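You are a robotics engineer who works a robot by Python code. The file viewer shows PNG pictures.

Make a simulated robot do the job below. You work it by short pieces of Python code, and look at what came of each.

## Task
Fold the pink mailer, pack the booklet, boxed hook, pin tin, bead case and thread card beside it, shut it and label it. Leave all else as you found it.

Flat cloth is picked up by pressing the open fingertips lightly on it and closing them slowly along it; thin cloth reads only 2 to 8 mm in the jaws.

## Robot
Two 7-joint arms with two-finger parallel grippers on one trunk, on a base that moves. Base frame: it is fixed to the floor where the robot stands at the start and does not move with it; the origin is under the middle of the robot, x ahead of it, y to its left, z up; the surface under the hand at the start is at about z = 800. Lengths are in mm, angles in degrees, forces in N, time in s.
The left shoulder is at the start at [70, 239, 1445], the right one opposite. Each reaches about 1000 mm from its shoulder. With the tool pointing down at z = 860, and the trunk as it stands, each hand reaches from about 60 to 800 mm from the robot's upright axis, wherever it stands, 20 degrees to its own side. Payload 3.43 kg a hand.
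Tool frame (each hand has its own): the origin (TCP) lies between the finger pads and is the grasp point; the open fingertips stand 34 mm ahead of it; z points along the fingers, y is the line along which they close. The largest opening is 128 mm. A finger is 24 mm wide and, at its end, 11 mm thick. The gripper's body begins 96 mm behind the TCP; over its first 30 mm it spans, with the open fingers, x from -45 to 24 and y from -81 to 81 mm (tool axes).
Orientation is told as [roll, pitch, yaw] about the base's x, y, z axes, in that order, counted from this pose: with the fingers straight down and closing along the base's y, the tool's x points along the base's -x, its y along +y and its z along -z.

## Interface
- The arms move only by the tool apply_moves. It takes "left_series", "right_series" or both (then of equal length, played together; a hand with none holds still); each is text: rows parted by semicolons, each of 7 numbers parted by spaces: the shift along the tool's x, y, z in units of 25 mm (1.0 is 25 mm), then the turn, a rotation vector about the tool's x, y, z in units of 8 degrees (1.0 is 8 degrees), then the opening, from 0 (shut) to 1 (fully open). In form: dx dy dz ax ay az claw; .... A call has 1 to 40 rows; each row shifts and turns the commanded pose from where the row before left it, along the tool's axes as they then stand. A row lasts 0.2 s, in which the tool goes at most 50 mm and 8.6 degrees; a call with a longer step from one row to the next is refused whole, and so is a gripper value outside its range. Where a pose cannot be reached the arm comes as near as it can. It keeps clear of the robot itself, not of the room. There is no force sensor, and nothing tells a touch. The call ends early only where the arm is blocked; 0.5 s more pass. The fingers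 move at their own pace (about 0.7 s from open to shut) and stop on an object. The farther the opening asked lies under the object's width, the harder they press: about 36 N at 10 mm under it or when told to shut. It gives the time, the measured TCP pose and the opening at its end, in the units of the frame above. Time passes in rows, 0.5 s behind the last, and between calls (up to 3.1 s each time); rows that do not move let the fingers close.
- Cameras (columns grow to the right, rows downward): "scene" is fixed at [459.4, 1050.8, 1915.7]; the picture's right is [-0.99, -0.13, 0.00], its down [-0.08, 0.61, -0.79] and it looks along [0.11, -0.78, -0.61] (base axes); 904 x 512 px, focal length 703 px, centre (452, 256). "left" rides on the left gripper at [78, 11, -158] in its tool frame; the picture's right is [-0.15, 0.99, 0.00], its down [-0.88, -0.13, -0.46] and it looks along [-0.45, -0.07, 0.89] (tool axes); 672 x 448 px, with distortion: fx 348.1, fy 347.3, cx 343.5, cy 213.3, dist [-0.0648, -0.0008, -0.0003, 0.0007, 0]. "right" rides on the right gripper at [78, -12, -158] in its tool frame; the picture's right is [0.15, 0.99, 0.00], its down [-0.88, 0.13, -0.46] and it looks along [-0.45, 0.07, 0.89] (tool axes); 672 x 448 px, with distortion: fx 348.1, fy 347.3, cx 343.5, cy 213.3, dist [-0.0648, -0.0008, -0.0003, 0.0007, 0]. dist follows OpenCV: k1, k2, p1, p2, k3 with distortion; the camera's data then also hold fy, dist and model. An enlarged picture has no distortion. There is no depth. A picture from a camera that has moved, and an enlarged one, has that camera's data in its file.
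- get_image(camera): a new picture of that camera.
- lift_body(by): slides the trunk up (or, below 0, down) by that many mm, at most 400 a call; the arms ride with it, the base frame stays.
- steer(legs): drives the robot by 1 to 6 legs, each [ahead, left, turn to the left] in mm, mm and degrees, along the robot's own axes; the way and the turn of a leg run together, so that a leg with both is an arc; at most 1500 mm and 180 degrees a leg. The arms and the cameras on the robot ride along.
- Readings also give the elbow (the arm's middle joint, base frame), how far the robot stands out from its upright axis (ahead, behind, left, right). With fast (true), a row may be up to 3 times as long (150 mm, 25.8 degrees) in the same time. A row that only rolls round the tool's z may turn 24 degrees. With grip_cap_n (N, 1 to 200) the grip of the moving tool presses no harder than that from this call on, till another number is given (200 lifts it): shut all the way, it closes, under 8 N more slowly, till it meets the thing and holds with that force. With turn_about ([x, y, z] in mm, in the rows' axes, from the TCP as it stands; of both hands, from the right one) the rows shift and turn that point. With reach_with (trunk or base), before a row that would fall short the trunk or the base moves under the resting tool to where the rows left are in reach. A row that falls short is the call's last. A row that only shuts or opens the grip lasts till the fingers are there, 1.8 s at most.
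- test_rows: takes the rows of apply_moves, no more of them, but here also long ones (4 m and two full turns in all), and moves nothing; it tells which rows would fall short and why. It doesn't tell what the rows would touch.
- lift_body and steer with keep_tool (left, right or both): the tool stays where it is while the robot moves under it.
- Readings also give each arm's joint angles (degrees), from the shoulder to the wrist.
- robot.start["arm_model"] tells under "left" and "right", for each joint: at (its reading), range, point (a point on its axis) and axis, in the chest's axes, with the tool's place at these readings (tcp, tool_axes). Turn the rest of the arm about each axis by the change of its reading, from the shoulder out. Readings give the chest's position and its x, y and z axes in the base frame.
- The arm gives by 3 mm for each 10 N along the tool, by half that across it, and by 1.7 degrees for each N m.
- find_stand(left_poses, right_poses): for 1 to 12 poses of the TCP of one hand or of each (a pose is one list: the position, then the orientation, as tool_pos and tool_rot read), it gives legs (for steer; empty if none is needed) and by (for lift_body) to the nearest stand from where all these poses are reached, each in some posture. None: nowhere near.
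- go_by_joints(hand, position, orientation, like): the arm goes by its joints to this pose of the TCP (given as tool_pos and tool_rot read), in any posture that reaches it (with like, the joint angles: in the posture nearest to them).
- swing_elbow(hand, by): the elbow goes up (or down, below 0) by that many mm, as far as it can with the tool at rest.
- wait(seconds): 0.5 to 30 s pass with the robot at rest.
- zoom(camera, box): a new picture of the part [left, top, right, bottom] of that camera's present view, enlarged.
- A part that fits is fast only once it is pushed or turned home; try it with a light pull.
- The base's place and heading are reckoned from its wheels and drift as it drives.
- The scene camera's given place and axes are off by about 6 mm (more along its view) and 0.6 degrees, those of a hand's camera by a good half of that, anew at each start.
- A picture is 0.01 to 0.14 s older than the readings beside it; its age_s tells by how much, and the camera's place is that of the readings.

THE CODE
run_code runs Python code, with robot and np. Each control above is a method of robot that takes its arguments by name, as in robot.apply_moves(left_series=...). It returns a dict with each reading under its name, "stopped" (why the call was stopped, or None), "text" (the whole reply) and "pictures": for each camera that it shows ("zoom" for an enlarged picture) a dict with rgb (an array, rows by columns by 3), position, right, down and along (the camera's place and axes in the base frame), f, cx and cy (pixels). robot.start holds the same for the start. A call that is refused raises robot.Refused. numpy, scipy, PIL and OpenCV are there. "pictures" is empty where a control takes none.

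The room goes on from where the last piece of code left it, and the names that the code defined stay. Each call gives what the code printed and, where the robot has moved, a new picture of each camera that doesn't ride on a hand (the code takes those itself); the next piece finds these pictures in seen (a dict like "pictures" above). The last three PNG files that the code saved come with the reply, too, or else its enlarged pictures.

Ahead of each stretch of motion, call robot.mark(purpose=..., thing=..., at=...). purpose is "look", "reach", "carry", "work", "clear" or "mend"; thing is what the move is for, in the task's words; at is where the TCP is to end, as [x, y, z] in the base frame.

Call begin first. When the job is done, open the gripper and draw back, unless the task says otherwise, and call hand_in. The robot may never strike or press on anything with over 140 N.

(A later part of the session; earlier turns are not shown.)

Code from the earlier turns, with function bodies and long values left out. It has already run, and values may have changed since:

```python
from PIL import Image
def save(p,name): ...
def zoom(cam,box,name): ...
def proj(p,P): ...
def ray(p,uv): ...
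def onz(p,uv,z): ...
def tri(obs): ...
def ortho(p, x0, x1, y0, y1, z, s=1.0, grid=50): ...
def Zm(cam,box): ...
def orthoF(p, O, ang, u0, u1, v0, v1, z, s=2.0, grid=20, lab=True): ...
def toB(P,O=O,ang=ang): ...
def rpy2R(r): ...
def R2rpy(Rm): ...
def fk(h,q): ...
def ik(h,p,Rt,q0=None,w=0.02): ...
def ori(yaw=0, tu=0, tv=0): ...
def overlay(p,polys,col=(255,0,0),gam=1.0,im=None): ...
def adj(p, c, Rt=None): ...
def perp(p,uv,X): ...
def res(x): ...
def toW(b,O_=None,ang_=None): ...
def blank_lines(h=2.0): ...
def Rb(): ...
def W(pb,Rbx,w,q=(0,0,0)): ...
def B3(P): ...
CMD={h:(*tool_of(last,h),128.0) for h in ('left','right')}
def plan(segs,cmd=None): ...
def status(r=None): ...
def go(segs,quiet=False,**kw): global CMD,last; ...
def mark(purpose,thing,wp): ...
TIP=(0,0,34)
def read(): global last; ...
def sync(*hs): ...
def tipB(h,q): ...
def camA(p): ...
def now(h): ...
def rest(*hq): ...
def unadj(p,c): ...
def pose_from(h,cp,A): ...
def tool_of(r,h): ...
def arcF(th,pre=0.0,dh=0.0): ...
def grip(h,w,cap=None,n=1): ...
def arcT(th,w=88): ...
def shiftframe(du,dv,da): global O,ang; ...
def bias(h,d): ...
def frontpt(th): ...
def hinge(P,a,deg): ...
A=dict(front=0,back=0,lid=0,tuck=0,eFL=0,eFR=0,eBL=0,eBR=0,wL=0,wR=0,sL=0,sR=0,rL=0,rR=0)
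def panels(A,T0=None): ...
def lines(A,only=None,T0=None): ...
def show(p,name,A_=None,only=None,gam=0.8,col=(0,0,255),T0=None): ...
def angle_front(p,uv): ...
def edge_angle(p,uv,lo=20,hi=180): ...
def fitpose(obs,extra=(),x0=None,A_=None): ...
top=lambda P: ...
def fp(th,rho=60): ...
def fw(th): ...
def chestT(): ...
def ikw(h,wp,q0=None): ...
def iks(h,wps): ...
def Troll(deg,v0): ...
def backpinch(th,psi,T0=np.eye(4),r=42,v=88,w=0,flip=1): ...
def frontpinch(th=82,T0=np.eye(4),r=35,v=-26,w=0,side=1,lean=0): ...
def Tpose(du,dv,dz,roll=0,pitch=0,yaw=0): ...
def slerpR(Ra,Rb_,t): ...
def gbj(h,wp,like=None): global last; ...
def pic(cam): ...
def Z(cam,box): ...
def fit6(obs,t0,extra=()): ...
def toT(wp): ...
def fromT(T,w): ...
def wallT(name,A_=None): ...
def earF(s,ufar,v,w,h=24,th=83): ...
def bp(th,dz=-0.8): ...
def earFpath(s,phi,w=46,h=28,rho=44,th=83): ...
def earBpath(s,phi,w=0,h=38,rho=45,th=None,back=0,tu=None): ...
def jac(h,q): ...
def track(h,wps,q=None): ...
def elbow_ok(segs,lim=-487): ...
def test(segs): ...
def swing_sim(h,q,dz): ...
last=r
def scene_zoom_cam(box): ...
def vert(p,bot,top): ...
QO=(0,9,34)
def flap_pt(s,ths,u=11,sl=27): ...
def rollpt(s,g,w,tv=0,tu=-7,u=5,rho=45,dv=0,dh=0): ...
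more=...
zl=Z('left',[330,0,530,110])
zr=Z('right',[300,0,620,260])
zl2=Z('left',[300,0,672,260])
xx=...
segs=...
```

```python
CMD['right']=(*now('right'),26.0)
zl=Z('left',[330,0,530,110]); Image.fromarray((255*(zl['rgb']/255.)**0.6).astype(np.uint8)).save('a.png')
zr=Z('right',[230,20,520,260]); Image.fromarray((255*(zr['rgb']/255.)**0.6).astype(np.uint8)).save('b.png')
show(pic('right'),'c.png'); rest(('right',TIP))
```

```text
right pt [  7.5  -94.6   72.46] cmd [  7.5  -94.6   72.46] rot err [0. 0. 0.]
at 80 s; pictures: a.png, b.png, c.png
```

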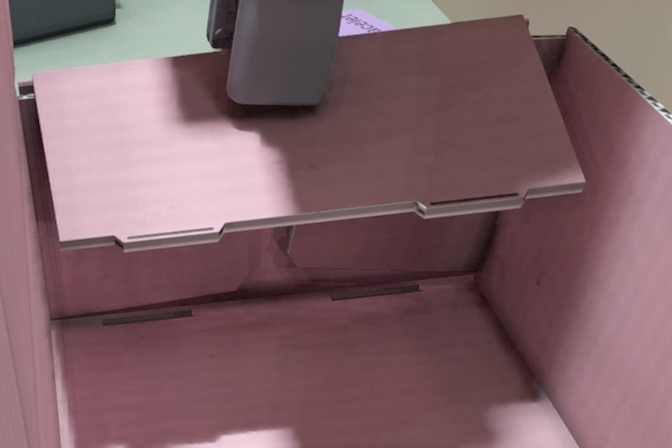

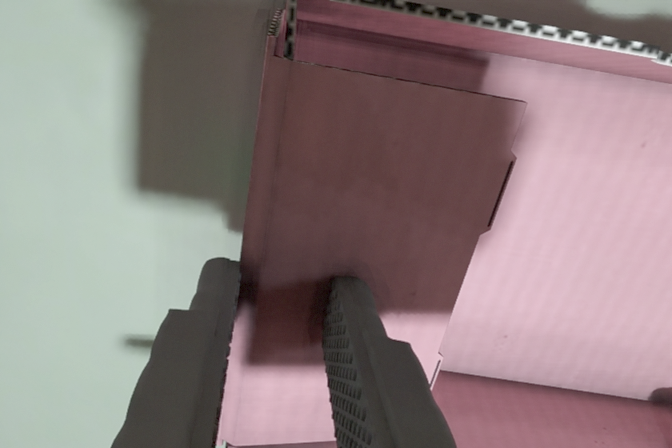

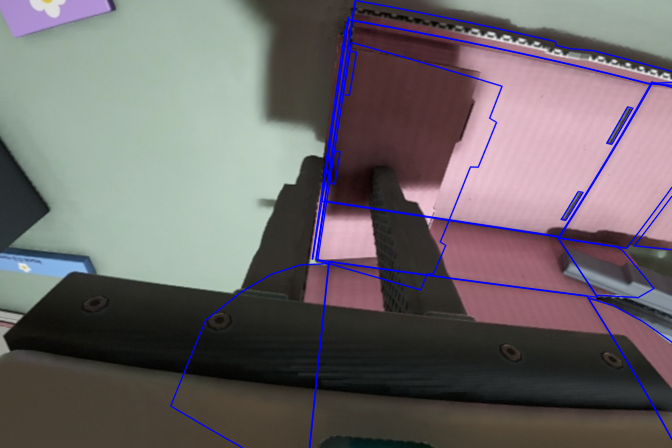

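```python
z1=Z('right',[280,125,400,205]); Image.fromarray((255*(z1['rgb']/255.)**0.45).astype(np.uint8)).save('a.png')
z2=Z('left',[370,0,470,60]); Image.fromarray((255*(z2['rgb']/255.)**0.45).astype(np.uint8)).save('b.png')
pr=pic('right')
xx=fitpose([(zl,(375,293),(-36.5,-102.3,2)),(zl,(147,318),(36.5,-102.3,2)),(pr,(621,126),(-36.5,102.3,2)),(pr,(572,206),(36.5,102.3,2)),(zr,(400,8),top),(zr,(640,55),top),(zr,(527,102),lambda P:P['iR'][1]),(zl,(584,186),lambda P:P['iR'][1]),(zl,(61,244),lambda P:P['iR'][10]),(zr,(270,36),lambda P:P['sR'][1]),(zl,(34,74),lambda P:P['iR'][11]),(zl,(522,16),lambda P:P['iR'][0])],['front','sR','rR'],A_=dict(A,rR=105))
A2=dict(A,front=xx[3],sR=xx[4],rR=xx[5]); print(panels(A2)['sR'].round(1),panels(A2)['iR'][[0,1]].round(1))
print(tri([(zl,(522,16)),(zr,(280,58))]),B3(tri([(zl,(522,16)),(zr,(280,58))])[0]))
save(Z('scene',[470,255,540,305]),'c.png')
```

```text
du,dv,da [0.37 1.28 0.29] {'front': np.float64(81.7), 'sR': np.float64(90.0), 'rR': np.float64(105.7)} res [ 0.4 -0.3 -0.1  0.5 -0.1 -0.3  0.3 -0.3  0.  -0.6  0.1 -0.5  0.4 -0.4
  0.1 -1.5 -0.4  0.5 -0.1 -0.7  0.4  0.2 -0.9 -3.1 -0.4 -0.3  2.1 -0.4
 -1.7  1.4 -1.6  0.1]
[[ -71.  -108.5    1. ]
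 [ -71.  -108.5   73.5]
 [  71.  -108.5   73.5]
 [  71.  -108.5    1. ]] [[ -67.  -103.7   77.1]
 [ -63.5  -37.3   58.4]]
(array([ 484.69, -200.59,  876.28]), [1.7, 1.7]) [ -65.51 -106.18   74.28]
at 80 s; pictures: a.png, b.png, c.png
```

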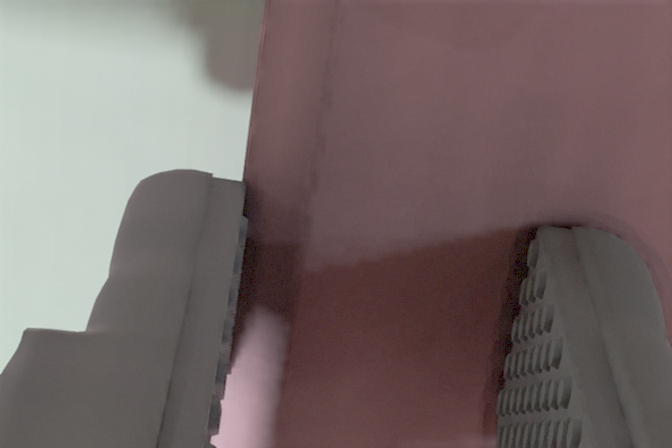

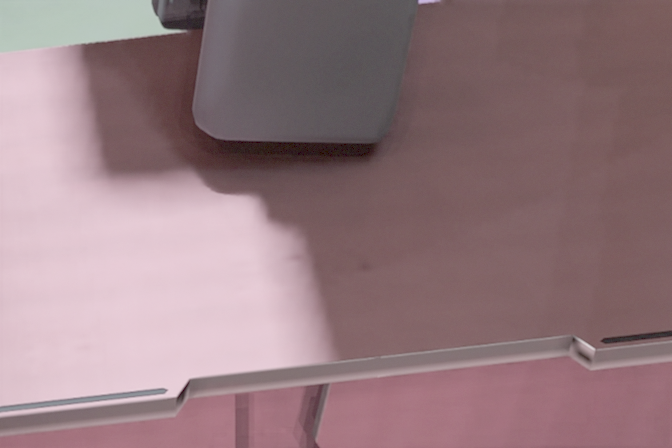

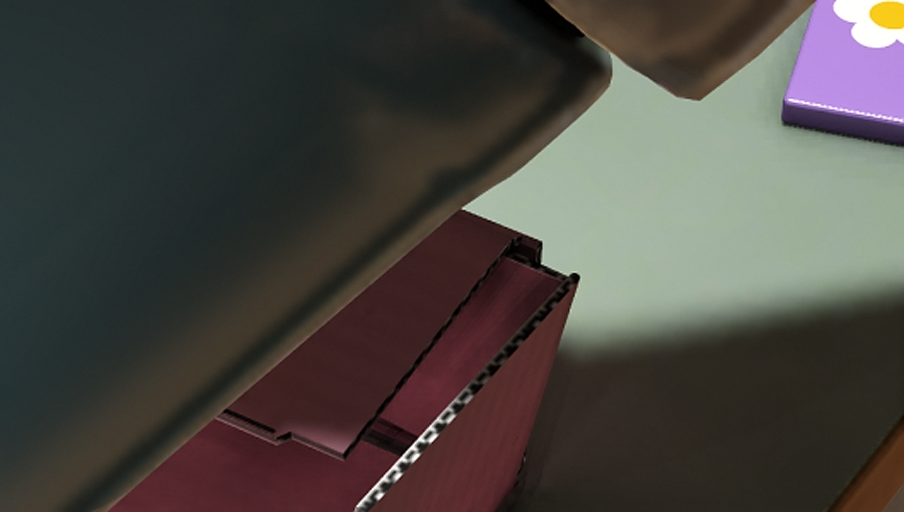

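```python
shiftframe(0.3,1.2,0.3); A.update(front=81.7,sR=90,rR=106)
RV=ori(0,-7,0)
def tipw(u,v,h,w,R_=None): return W((u,v,h),RV if R_ is None else R_,w,TIP)
print(B3(CMD['right'][0]+CMD['right'][1]@np.array(TIP)))
segs=[dict(right=tipw(6,-97,71.5,26)),dict(right=tipw(5,-97,65,26))]
mark('mend','pink mailer right inner wall',segs[-1]['right']); r=go(segs); rest(('right',TIP))
zl=Z('left',[330,0,530,110]); Image.fromarray((255*(zl['rgb']/255.)**0.6).astype(np.uint8)).save('a.png')
z1=Z('right',[280,125,400,205]); Image.fromarray((255*(z1['rgb']/255.)**0.45).astype(np.uint8)).save('b.png')
```

```text
[  6.69 -95.83  72.46]
t 81.2 2 rows
left tcp [ 72.2 118.6  53. ] err [ 0.5  0.3 -1.2] rot err [ 0.1  0.5 -0.5] w 2.3 /0 q [33, 39, -81, 77, -35, 39, -115] elb [-126.  518.  348.]
right tcp [  1.7 -98.3 104.8] err [ 0.9 -1.3  6.1] rot err [-0.5 -0.6 -0.2] w 27.4 /26 q [6, 20, -39, 122, 14, -108, 46] elb [-257. -333.  236.]
right pt [  6.88 -95.93  71.17] cmd [  5. -97.  65.] rot err [-0.3  -0.55 -0.15]
at 81 s; pictures: scene, a.png, b.png
```

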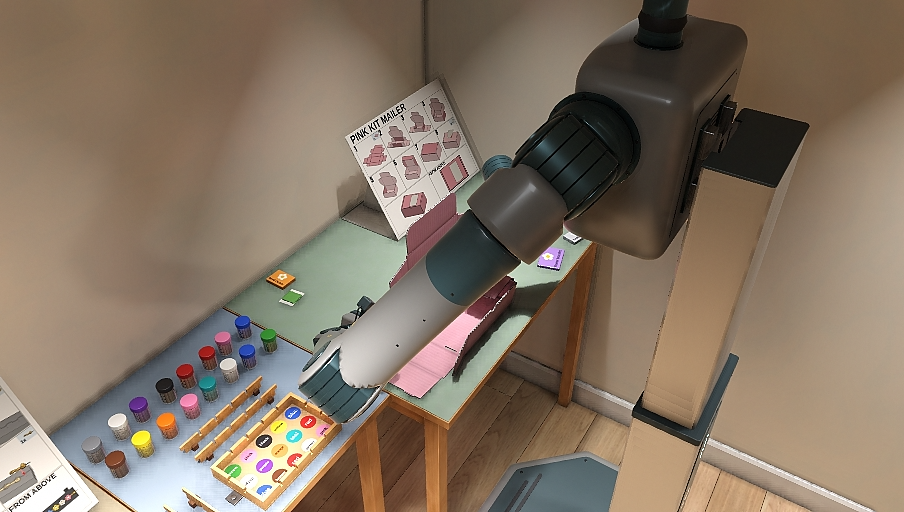

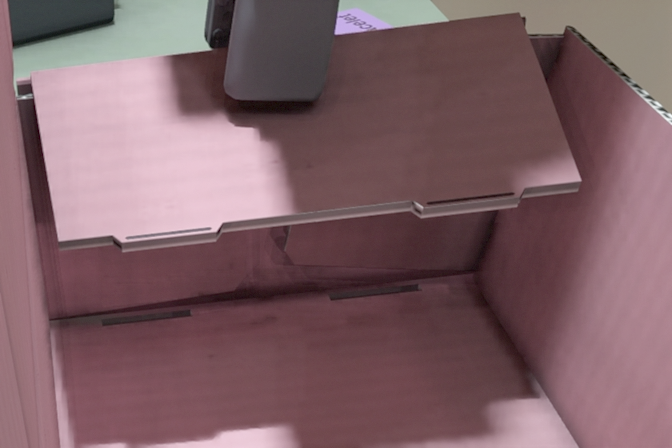

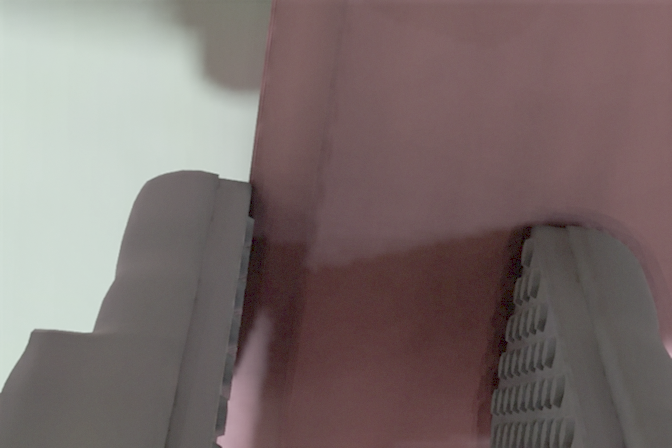

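```python
def innerpad(s,v,h,w,tv,u=2,tu=-7): return W((u,s*v,h),ori(0,tu,s*tv),w,(0,-s*w/2,34))
segs=[dict(right=innerpad(-1,82,79,27,0,u=5)),dict(right=innerpad(-1,70,82,72,3),jump=True,n=2),dict(right=innerpad(-1,68,78,72,11)),dict(right=innerpad(-1,67,68,72,11)),dict(right=innerpad(-1,67,62,48,6),n=2)]
if test(segs):
    mark('mend','pink mailer right inner wall',segs[-1]['right']); r=go(segs); rest(('right',(0,24,34)))
zl=Z('left',[330,0,530,110]); Image.fromarray((255*(zl['rgb']/255.)**0.6).astype(np.uint8)).save('a.png')
zr=Z('right',[230,20,520,260]); Image.fromarray((255*(zr['rgb']/255.)**0.6).astype(np.uint8)).save('b.png')
```

```text
right elbow nearest the wall: -345 at row 4; end [   3.   21.  -35.  121.   20. -101.   44.] [-305. -322.  238.]
7 rows: every row is in reach
t 83.2 7 rows
left tcp [ 71.9 118.6  53. ] err [ 0.1  0.3 -1.2] rot err [ 0.2  0.7 -0.2] w 2.3 /0 q [33, 39, -81, 78, -35, 39, -114] elb [-126.  520.  350.]
right tcp [ -4.4 -95.1  91.6] err [-2.4 -0.7 -1.5] rot err [0.4 0.1 0.1] w 47.8 /48 q [3, 21, -35, 122, 20, -101, 44] elb [-277. -338.  236.]
right pt [ -0.12 -66.69  59.98] cmd [  2. -67.  62.] rot err [0.32 0.12 0.16]
at 83 s; pictures: scene, a.png, b.png
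```

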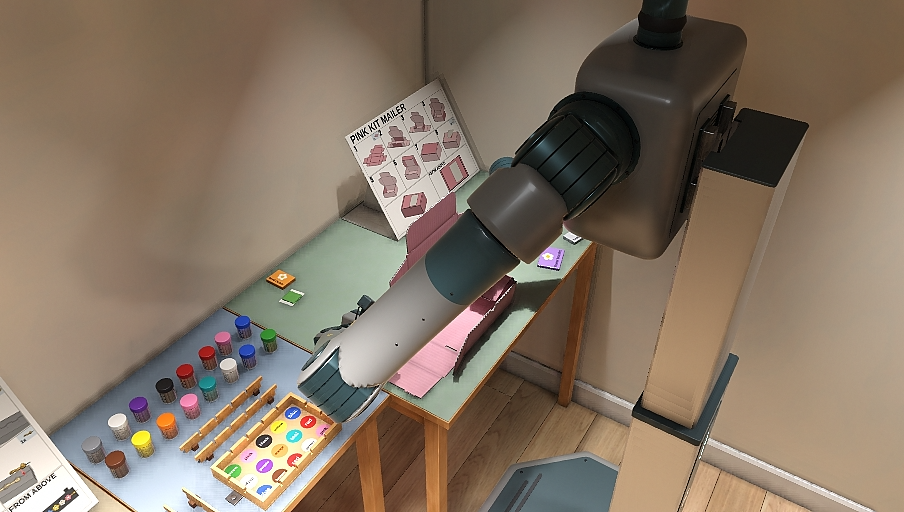

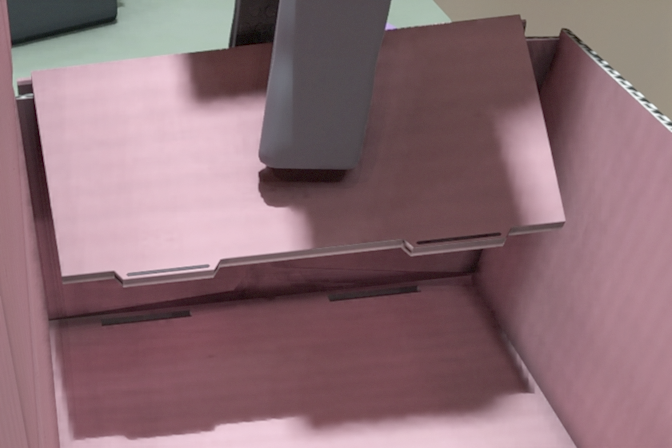

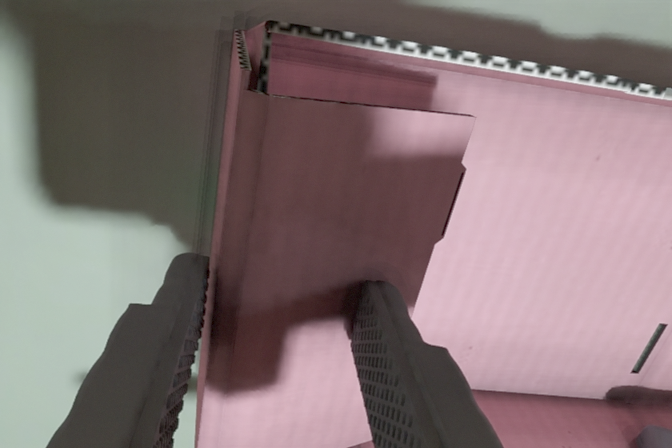

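```python
bias('right',(-2,0,-1.7))
segs=[dict(right=innerpad(-1,71,46,40,2,u=1)),dict(right=innerpad(-1,84,33,26.5,0,u=0),n=2)]
mark('work','pink mailer right inner wall',segs[-1]['right']); r=go(segs); rest(('right',(0,13,34)))
zl=Z('left',[330,0,530,110]); Image.fromarray((255*(zl['rgb']/255.)**0.6).astype(np.uint8)).save('a.png')
zr=Z('right',[230,0,520,240]); Image.fromarray((255*(zr['rgb']/255.)**0.6).astype(np.uint8)).save('b.png')
```

```text
t 84.4 3 rows
left tcp [ 72.9 119.5  53.3] err [ 1.1  1.2 -0.9] rot err [ 0.   0.6 -0.1] w 2.3 /0 q [33, 39, -81, 78, -35, 39, -114] elb [-125.  520.  346.]
right tcp [ -2.6 -98.6  67.8] err [ 1.6 -1.3  1.1] rot err [ 0.2  0.1 -0. ] w 27.5 /26 q [4, 20, -39, 118, 14, -102, 44] elb [-272. -329.  234.]
right pt [  1.54 -83.43  36.76] cmd [  0.   -84.25  33.  ] rot err [0.34 0.02 0.07]
at 84 s; pictures: scene, a.png, b.png
```

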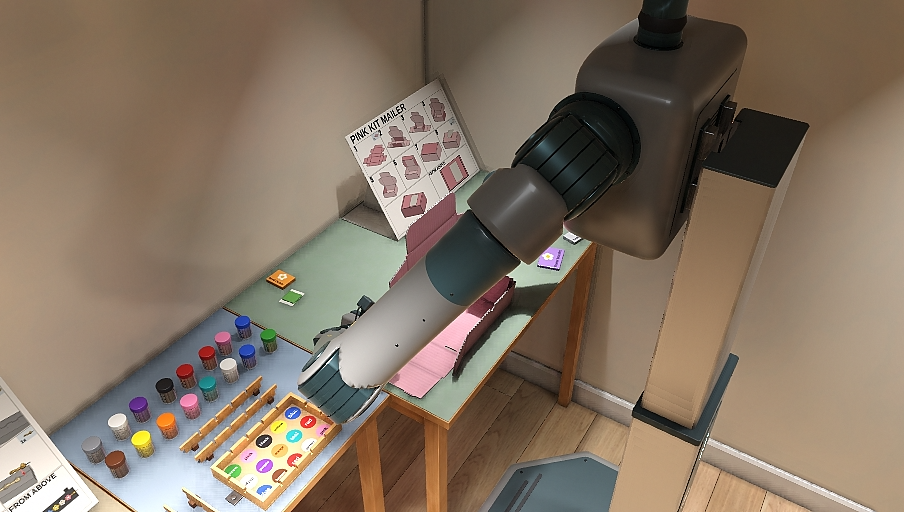

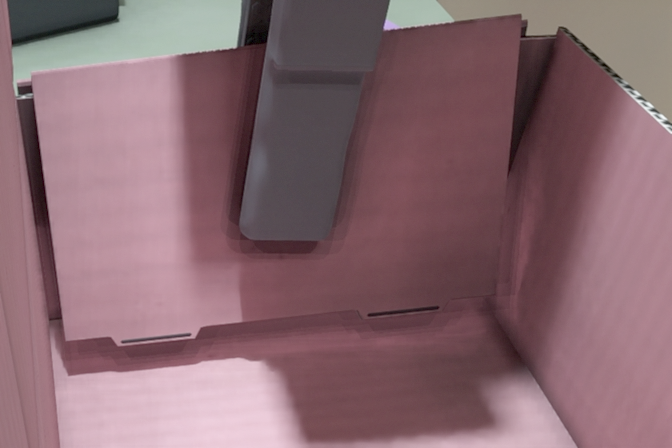

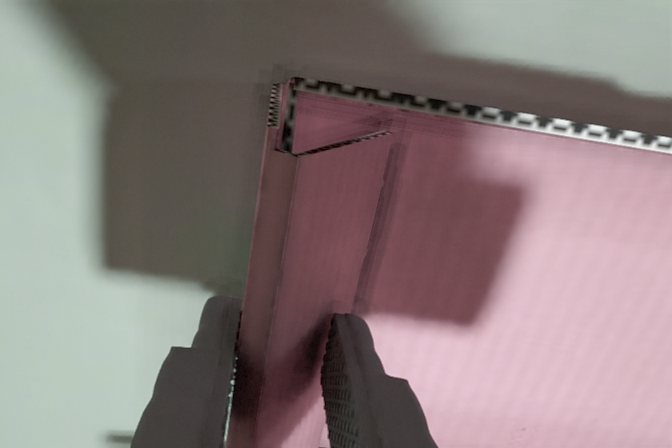

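```python
segs=[dict(right=tipw(0,-101.5,30,18)),dict(right=tipw(0,-105.2,29,9)),dict(right=tipw(0,-105.2,29,3),n=2)]
mark('work','pink mailer right inner wall',segs[-1]['right']); r=go(segs); print(r['text'][-300:])
zl=Z('left',[330,0,530,110]); Image.fromarray((255*(zl['rgb']/255.)**0.6).astype(np.uint8)).save('a.png')
zr=Z('right',[230,0,520,240]); Image.fromarray((255*(zr['rgb']/255.)**0.6).astype(np.uint8)).save('b.png')
zl2=Z('left',[355,50,470,110]); Image.fromarray((255*(zl2['rgb']/255.)**0.6).astype(np.uint8)).save('c.png')
```

```text
t 85.4 4 rows
left tcp [ 73.1 119.6  53.3] err [ 1.3  1.4 -0.9] rot err [ 0.3  0.6 -0.1] w 2.4 /0 q [33, 39, -81, 78, -35, 39, -114] elb [-127.  519.  352.]
right tcp [  -3.1 -106.9   65.8] err [ 1.  -1.7  3.1] rot err [ 0.5 -0.2 -0.1] w 9.6 /3 q [3, 21, -38, 118, 14, -101, 44] elb [-280. -336.  233.]
w a turn about the tool's z of: [100.0, -300.0]
trunk travel left (down, up): [-926.0, 14.0]
robot x, y, heading: [249.1, 68.5, -25.5]
stands out: [534.0, 299.0, 564.0, 452.0]
chest position: [253.6, 71.1, 1443.6]
chest axes: [[0.9018, -0.4322, -0.0022], [0.4322, 0.9018, -0.001], [0.0024, 0.0, 1.0]]
at 85 s; pictures: scene, a.png, b.png, c.png
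```

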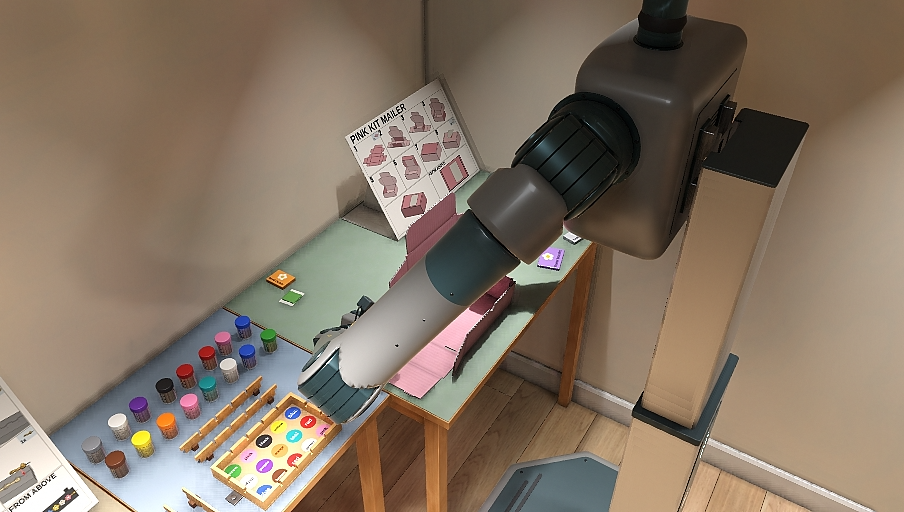

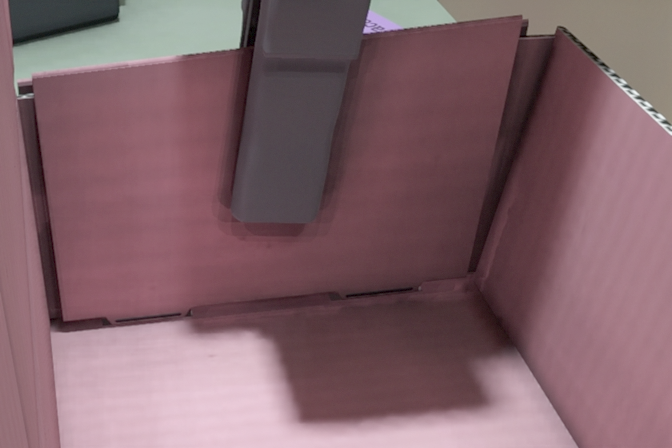

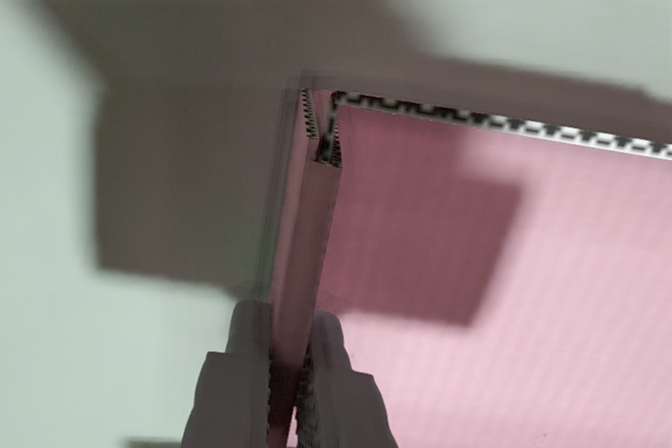

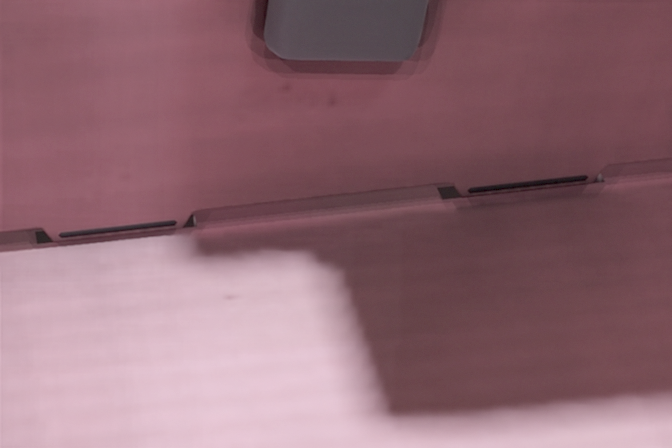

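```python
zb=Z('left',[355,50,470,110])
segs=[dict(right=tipw(0,-105.8,27,0)),dict(right=tipw(0,-105.8,18,0),n=3)]
mark('work','pink mailer right tabs',segs[-1]['right']); r=go(segs)
zl=Z('left',[330,0,530,110]); Image.fromarray((255*(zl['rgb']/255.)**0.6).astype(np.uint8)).save('a.png')
zr=Z('right',[290,20,400,130]); Image.fromarray((255*(zr['rgb']/255.)**0.6).astype(np.uint8)).save('b.png')
zl2=Z('left',[355,50,470,110]); Image.fromarray((255*(np.vstack([zb['rgb'][130:300],zl2['rgb'][130:300]]).repeat(2,0).repeat(2,1)/255.)**0.6).astype(np.uint8)).save('c.png')
```

```text
t 86.7 4 rows
left tcp [ 72.8 119.6  53.7] err [ 1.1  1.4 -0.5] rot err [0.4 0.5 0. ] w 2.4 /0 q [33, 39, -81, 78, -35, 39, -114] elb [-130.  518.  351.]
right tcp [  -3.2 -107.3   65.6] err [ 1.  -1.5 13.9] rot err [-0.1 -0.2 -0.1] w 7.9 /0 q [3, 21, -38, 117, 14, -101, 44] elb [-274. -335.  237.]
at 87 s; pictures: scene, a.png, b.png, c.png
```

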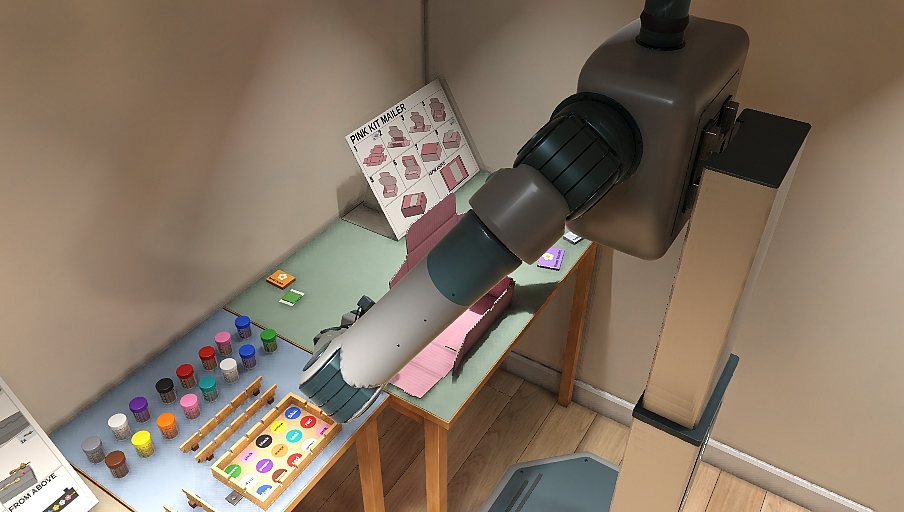

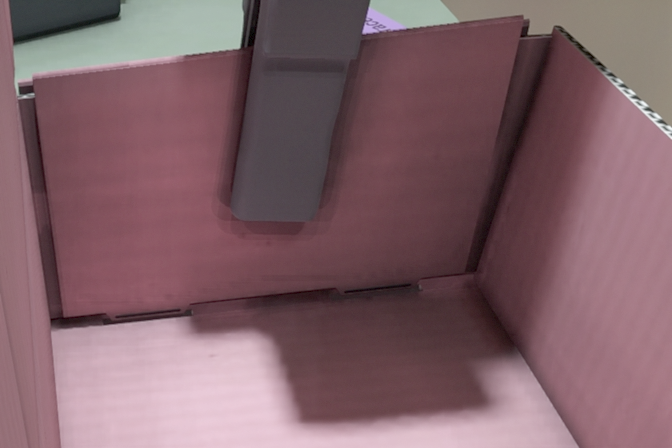

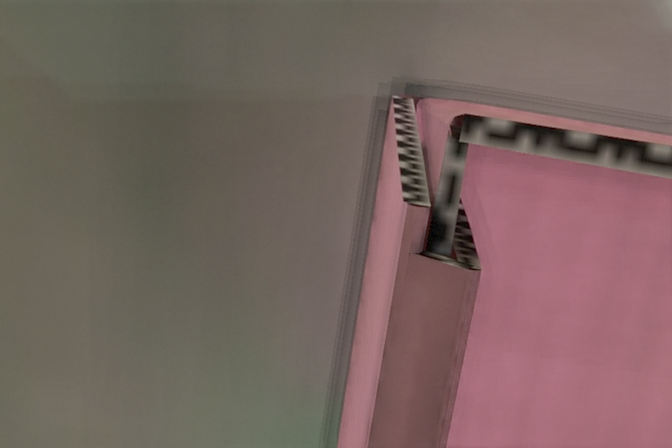

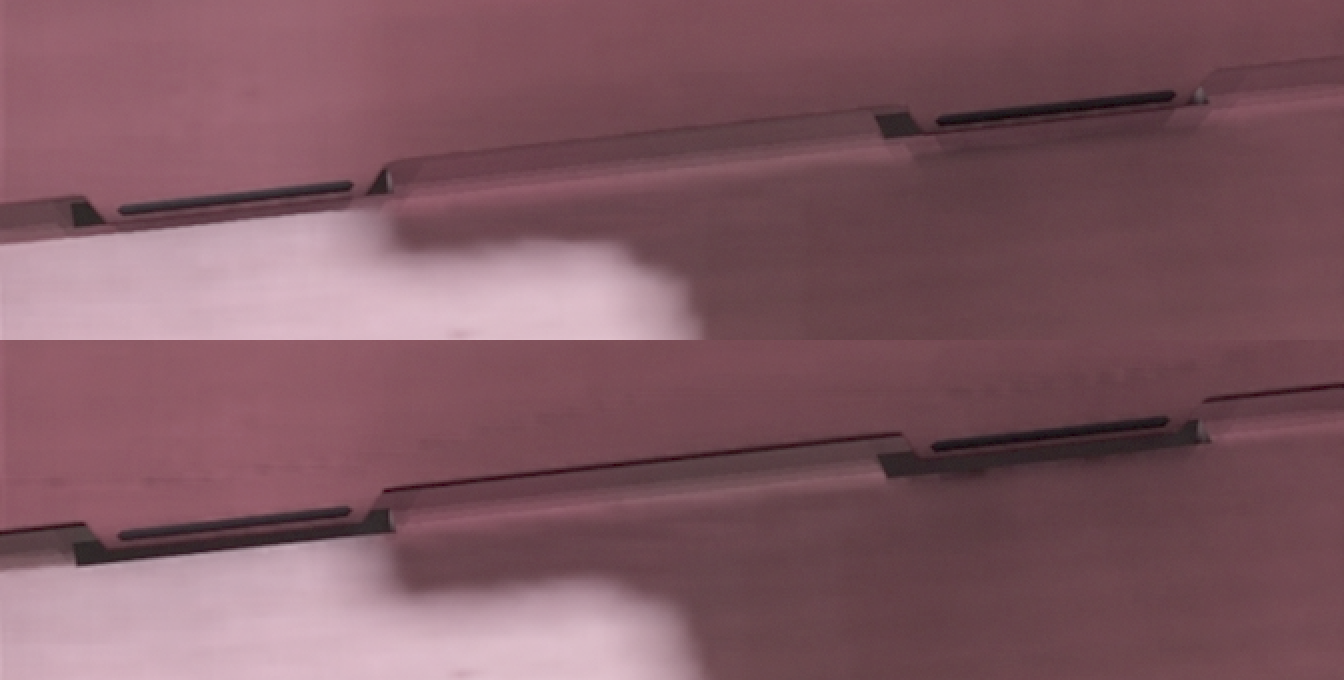

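```python
zb=zl2
segs=[dict(right=tipw(0,-105.8,18,0),n=1),dict(right=tipw(0,-105.8,13,0),n=3)]
mark('work','pink mailer right tabs',segs[-1]['right']); r=go(segs,grip_cap_n=14)
zl=Z('left',[330,0,530,110]); Image.fromarray((255*(zl['rgb']/255.)**0.6).astype(np.uint8)).save('a.png')
zr=Z('right',[290,20,400,130]); Image.fromarray((255*(zr['rgb']/255.)**0.6).astype(np.uint8)).save('b.png')
zl2=Z('left',[355,50,470,110]); Image.fromarray((255*(np.vstack([zb['rgb'][130:300],zl2['rgb'][130:300]]).repeat(2,0).repeat(2,1)/255.)**0.6).astype(np.uint8)).save('c.png')
```

```text
t 87.8 4 rows
left tcp [ 72.3 119.6  53.6] err [ 0.5  1.3 -0.6] rot err [ 0.3  0.5 -0.2] w 2.4 /0 q [34, 39, -81, 78, -35, 38, -114] elb [-128.  519.  350.]
right tcp [  -2.2 -106.3   54.9] err [ 1.9 -0.5  8.2] rot err [ 0.2 -0.6  0.2] w 9.1 /0 q [3, 21, -39, 116, 13, -98, 44] elb [-282. -336.  235.]
at 88 s; pictures: scene, a.png, b.png, c.png
```

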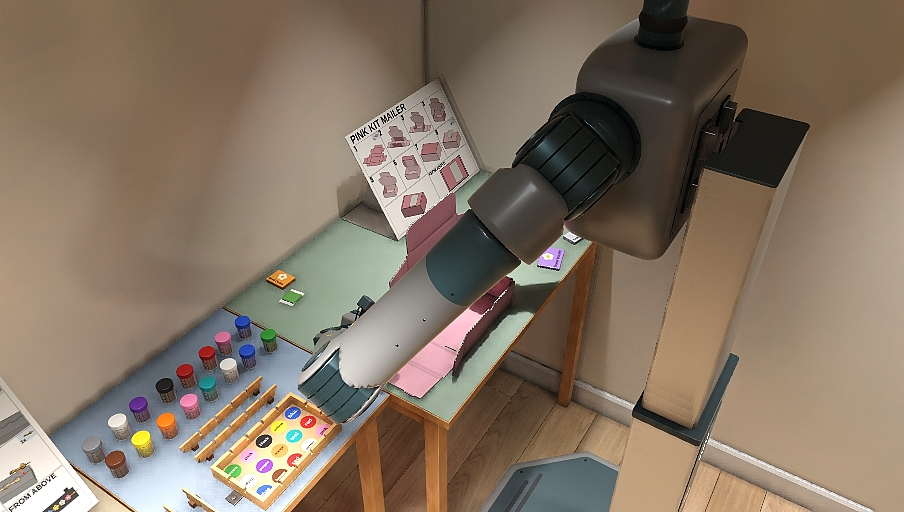

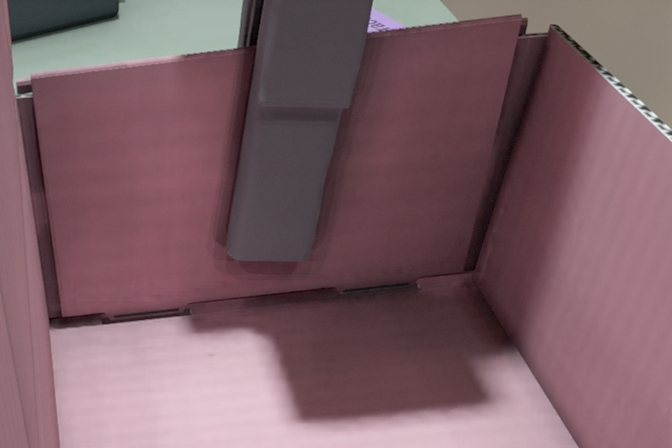

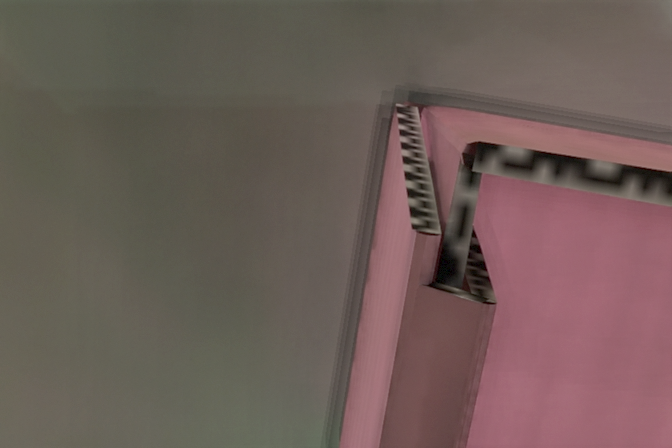

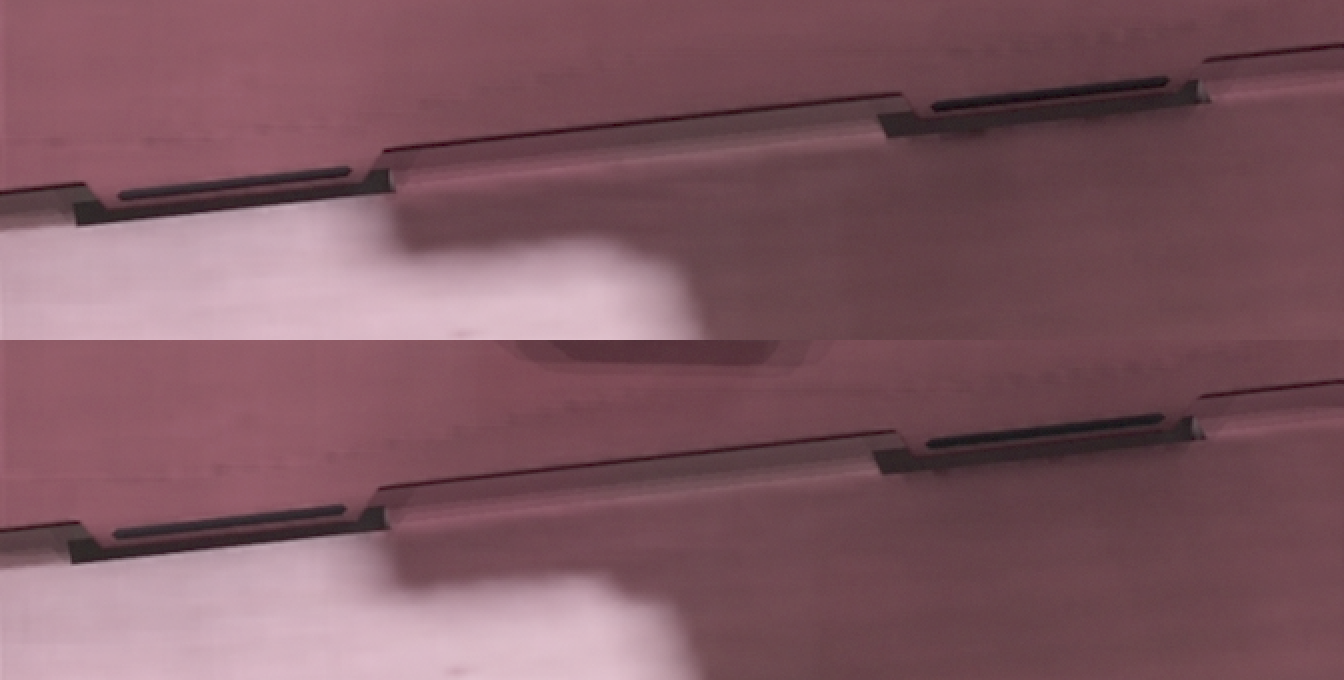

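```python
def gsave(p,name,g=0.6): Image.fromarray((255*(p['rgb']/255.)**g).astype(np.uint8)).save(name)
zs=Z('scene',[495,268,530,292]); gsave(zs,'a.png',0.5)
zl3=Z('left',[455,0,515,40]); gsave(zl3,'b.png',0.5)
zl4=Z('left',[420,65,490,105]); gsave(zl4,'c.png',0.5)
```

```text
at 88 s; pictures: a.png, b.png, c.png
```

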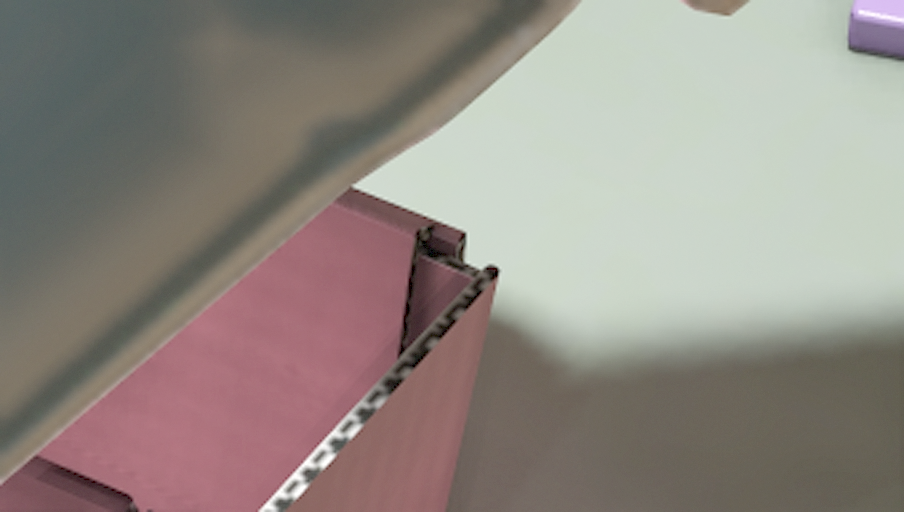

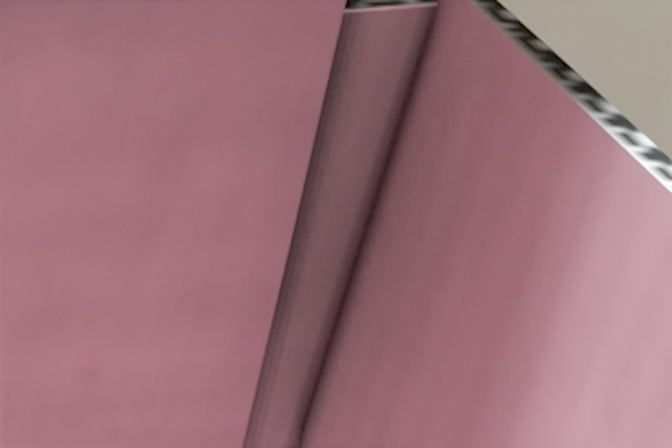

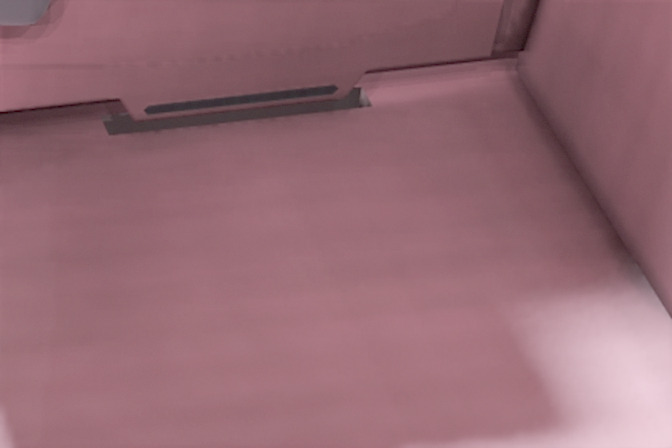

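```python
print(last['text'])
zb=zl2
segs=[dict(right=tipw(0,-105.8,20,0)),dict(right=tipw(0,-105.0,20,15),jump=True,n=2)]
mark('work','pink mailer right tabs',segs[-1]['right']); r=go(segs)
zl=Z('left',[330,0,530,110]); gsave(zl,'a.png')
zr=Z('right',[270,20,430,200]); gsave(zr,'b.png')
zl2=Z('left',[355,50,470,110]); Image.fromarray((255*(np.vstack([zb['rgb'][130:300],zl2['rgb'][130:300]]).repeat(2,0).repeat(2,1)/255.)**0.6).astype(np.uint8)).save('c.png')
```

```text
time_s: 87.8
left_tool_pos: [708.1, -56.8, 855.6]
left_tool_rot: [6.5, 67.6, 71.1]
left_gripper_width: 2.4
left_joint angles: [33.5, 39.0, -80.9, 78.0, -34.9, 38.4, -114.0]
left_elbow: [701.1, 390.4, 1151.8]
right_tool_pos: [542.8, -227.8, 856.9]
right_tool_rot: [0.2, -7.6, -25.6]
right_gripper_width: 9.1
right_joint angles: [2.7, 20.9, -38.7, 116.2, 13.2, -98.4, 43.6]
right_elbow: [191.2, -313.2, 1037.0]
right joints allow a turn about the tool's z of: [100.0, -300.0]
trunk travel left (down, up): [-926.0, 14.0]
robot x, y, heading: [249.1, 68.6, -25.5]
stands out: [533.0, 299.0, 564.0, 452.0]
chest position: [254.2, 69.8, 1444.1]
chest axes: [[0.9018, -0.4322, -0.0014], [0.4322, 0.9018, -0.0009], [0.0017, 0.0001, 1.0]]
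t 89.2 3 rows
left tcp [ 72.  118.8  54.9] err [0.2 0.5 0.7] rot err [ 0.3  0.5 -0.2] w 2.4 /0 q [33, 39, -81, 78, -35, 38, -114] elb [-128.  519.  350.]
right tcp [  -2.7 -106.2   51.6] err [ 1.4 -1.2 -2.1] rot err [-0.  -0.2 -0.1] w 15.3 /15 q [3, 21, -39, 116, 13, -99, 44] elb [-280. -336.  234.]
at 89 s; pictures: scene, a.png, b.png, c.png
```

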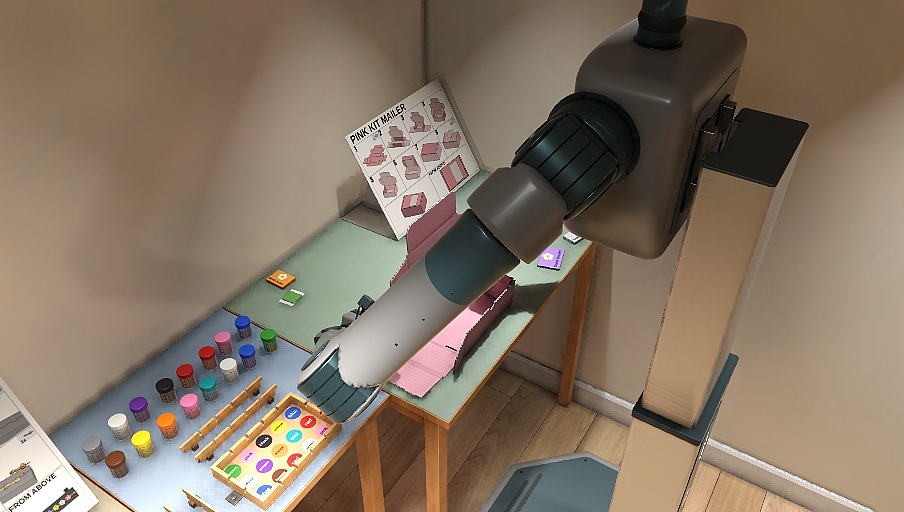

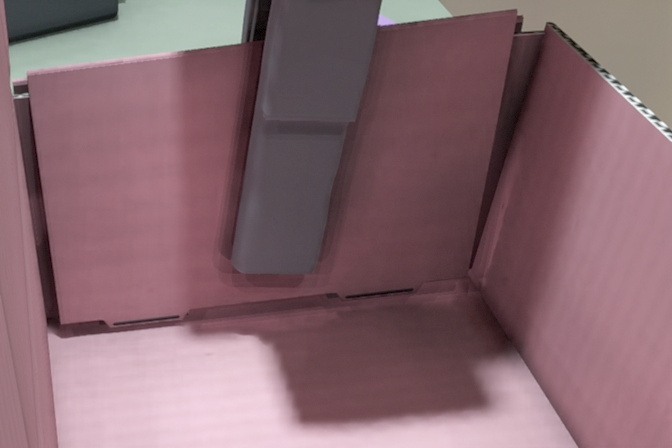

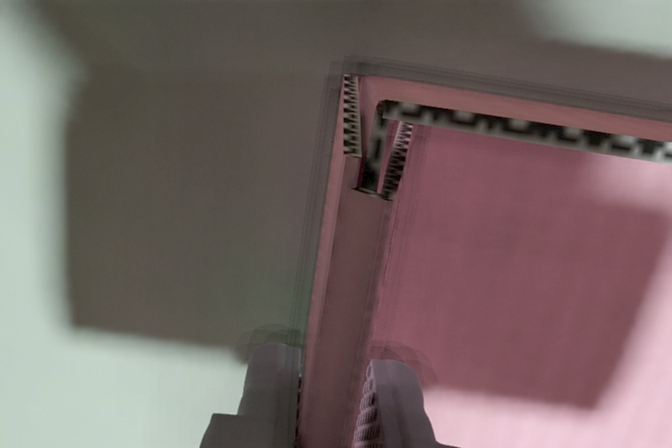

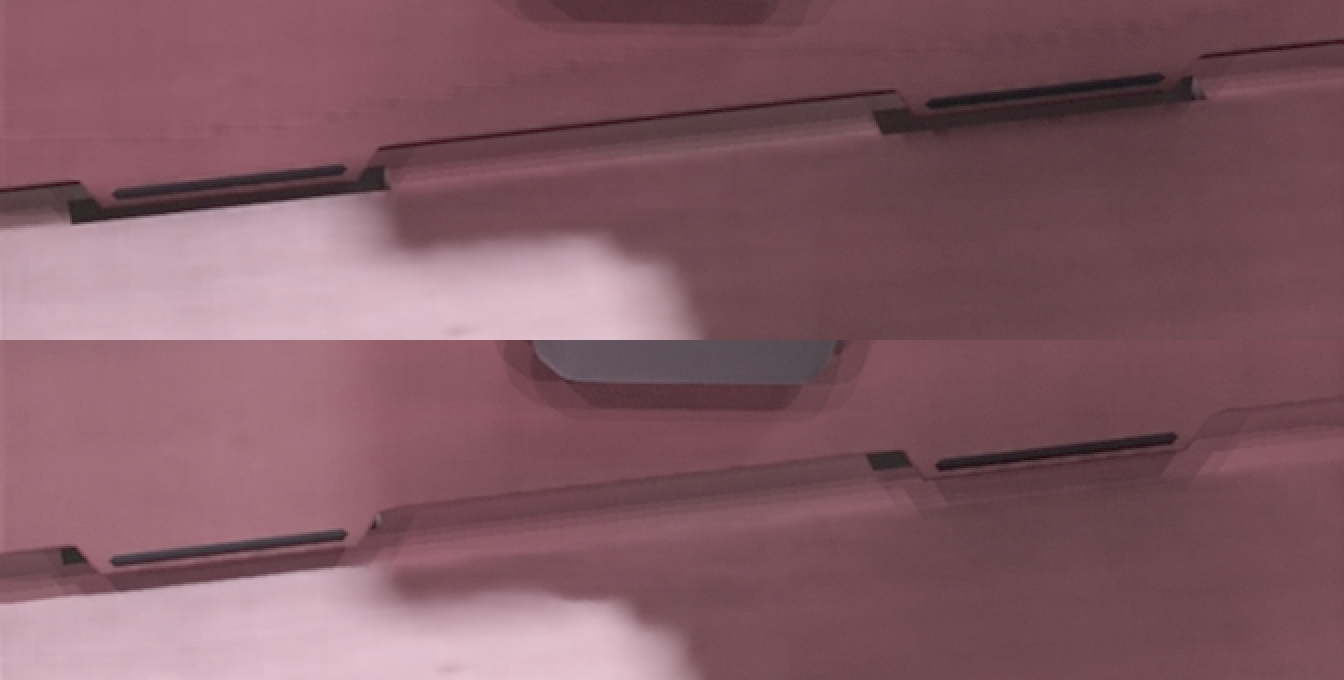

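```python
r=go([dict(right=tipw(0,-105.6,20,0),jump=True)],grip_cap_n=12,quiet=True); print(r['right_gripper_width'])
RLp=backpinch(90,23)[1]; RLp=Rb().T@RLp
QD=(-12,0,34)
p,Rm,_=CMD['left']
segs=[dict(left=(p,Rm,16.),jump=True),dict(left=(p-100*Rm[:,2],Rm,16.)),dict(left=W((25,178,82),RLp,6,QD)),dict(left=W((-42,50,98),RLp,0,QD)),dict(left=W((-45,-102,88),RLp,0,QD))]
if test(segs):
    mark('reach','pink mailer right wall top',segs[-1]['left']); r=go(segs)
    zr=Z('right',[270,0,430,200]); gsave(zr,'b.png'); pl=pic('left'); A.update(rR=180,front=87); show(pl,'a.png')
    gsave(Z('scene',[440,230,560,360]),'c.png',0.8)
```

```text
8.4
14 rows: every row is in reach
t 93.7 14 rows
left tcp [-42.2 -75.6 112.3] err [ 2.8 -0.2 -0. ] rot err [ 0.4  0.6 -0.1] w 0.2 /0 q [47, 26, -110, 102, -49, -4, -90] elb [-43. 441. 363.]
right tcp [  -4.3 -108.4   51.8] err [-0.1 -2.8 -1.9] rot err [-0.  -0.1 -0. ] w 8.3 /0 q [3, 21, -39, 116, 13, -99, 44] elb [-282. -335.  237.]
at 94 s; pictures: scene, b.png, a.png, c.png
```

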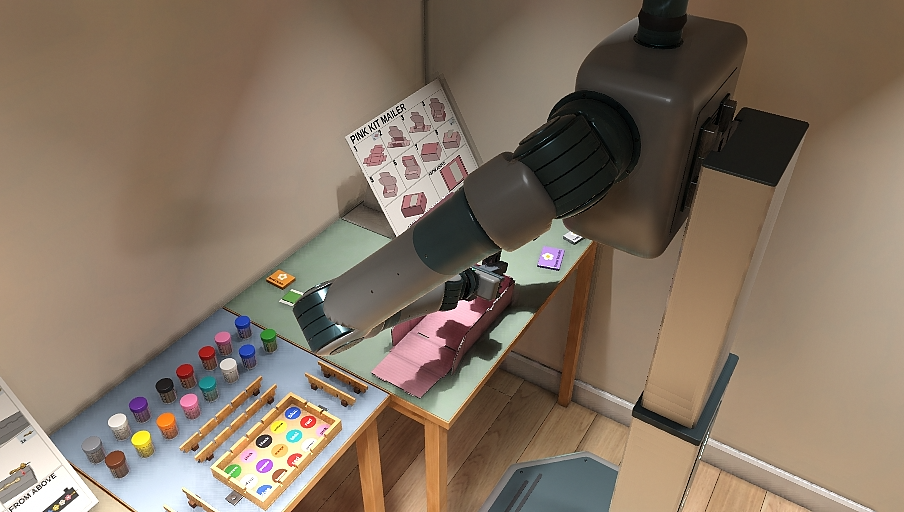

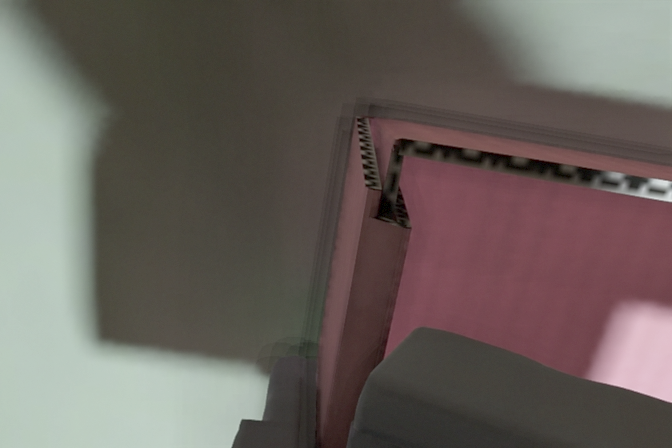

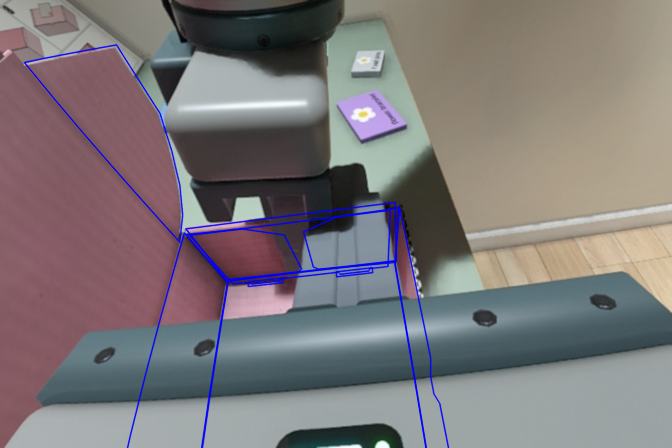

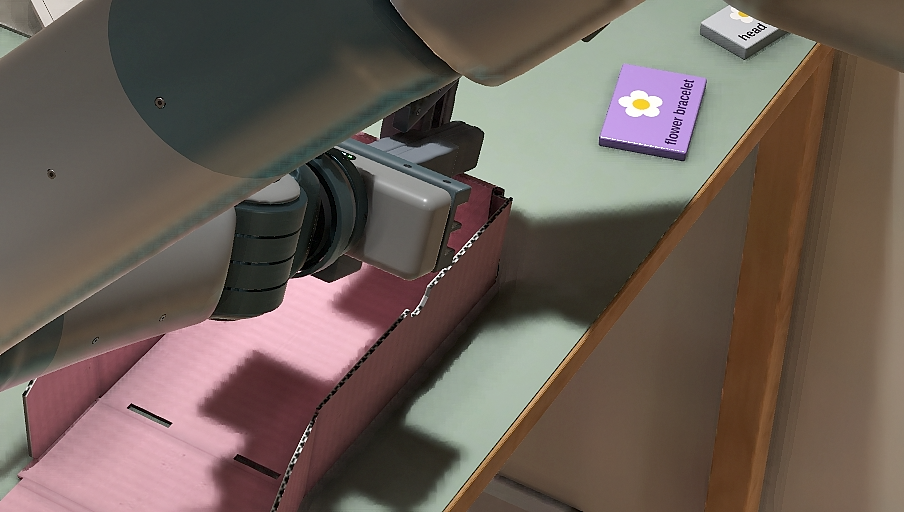

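```python
rest(('left',QD),('right',TIP))
pL,RLn=now('left')
zr=Z('right',[290,60,430,200])
polys=[[pL+RLn@np.array(q) for q in [(-12,-4,-20),(-12,-4,34),(12,-4,34),(12,-4,-20)]],[pL+RLn@np.array(q) for q in [(-12,4,-20),(-12,4,34),(12,4,34),(12,4,-20)]]]
polys+=[[toW((-67,v,75)),toW((-10,v,75))] for v in (-110,-105,-100)]
Image.fromarray(overlay(zr,polys,col=(0,255,0),gam=0.5)).save('a.png')
zl=Z('left',[170,160,430,320]); gsave(zl,'b.png')
```

```text
left pt [ -43.5  -101.6    87.21] cmd [ -45. -102.   88.] rot err [ 0.47  0.5  -0.02]
right pt [  -0.64 -106.72   20.06] cmd [  -0.  -105.6   20. ] rot err [0.04 0.06 0.01]
at 94 s; pictures: a.png, b.png
```

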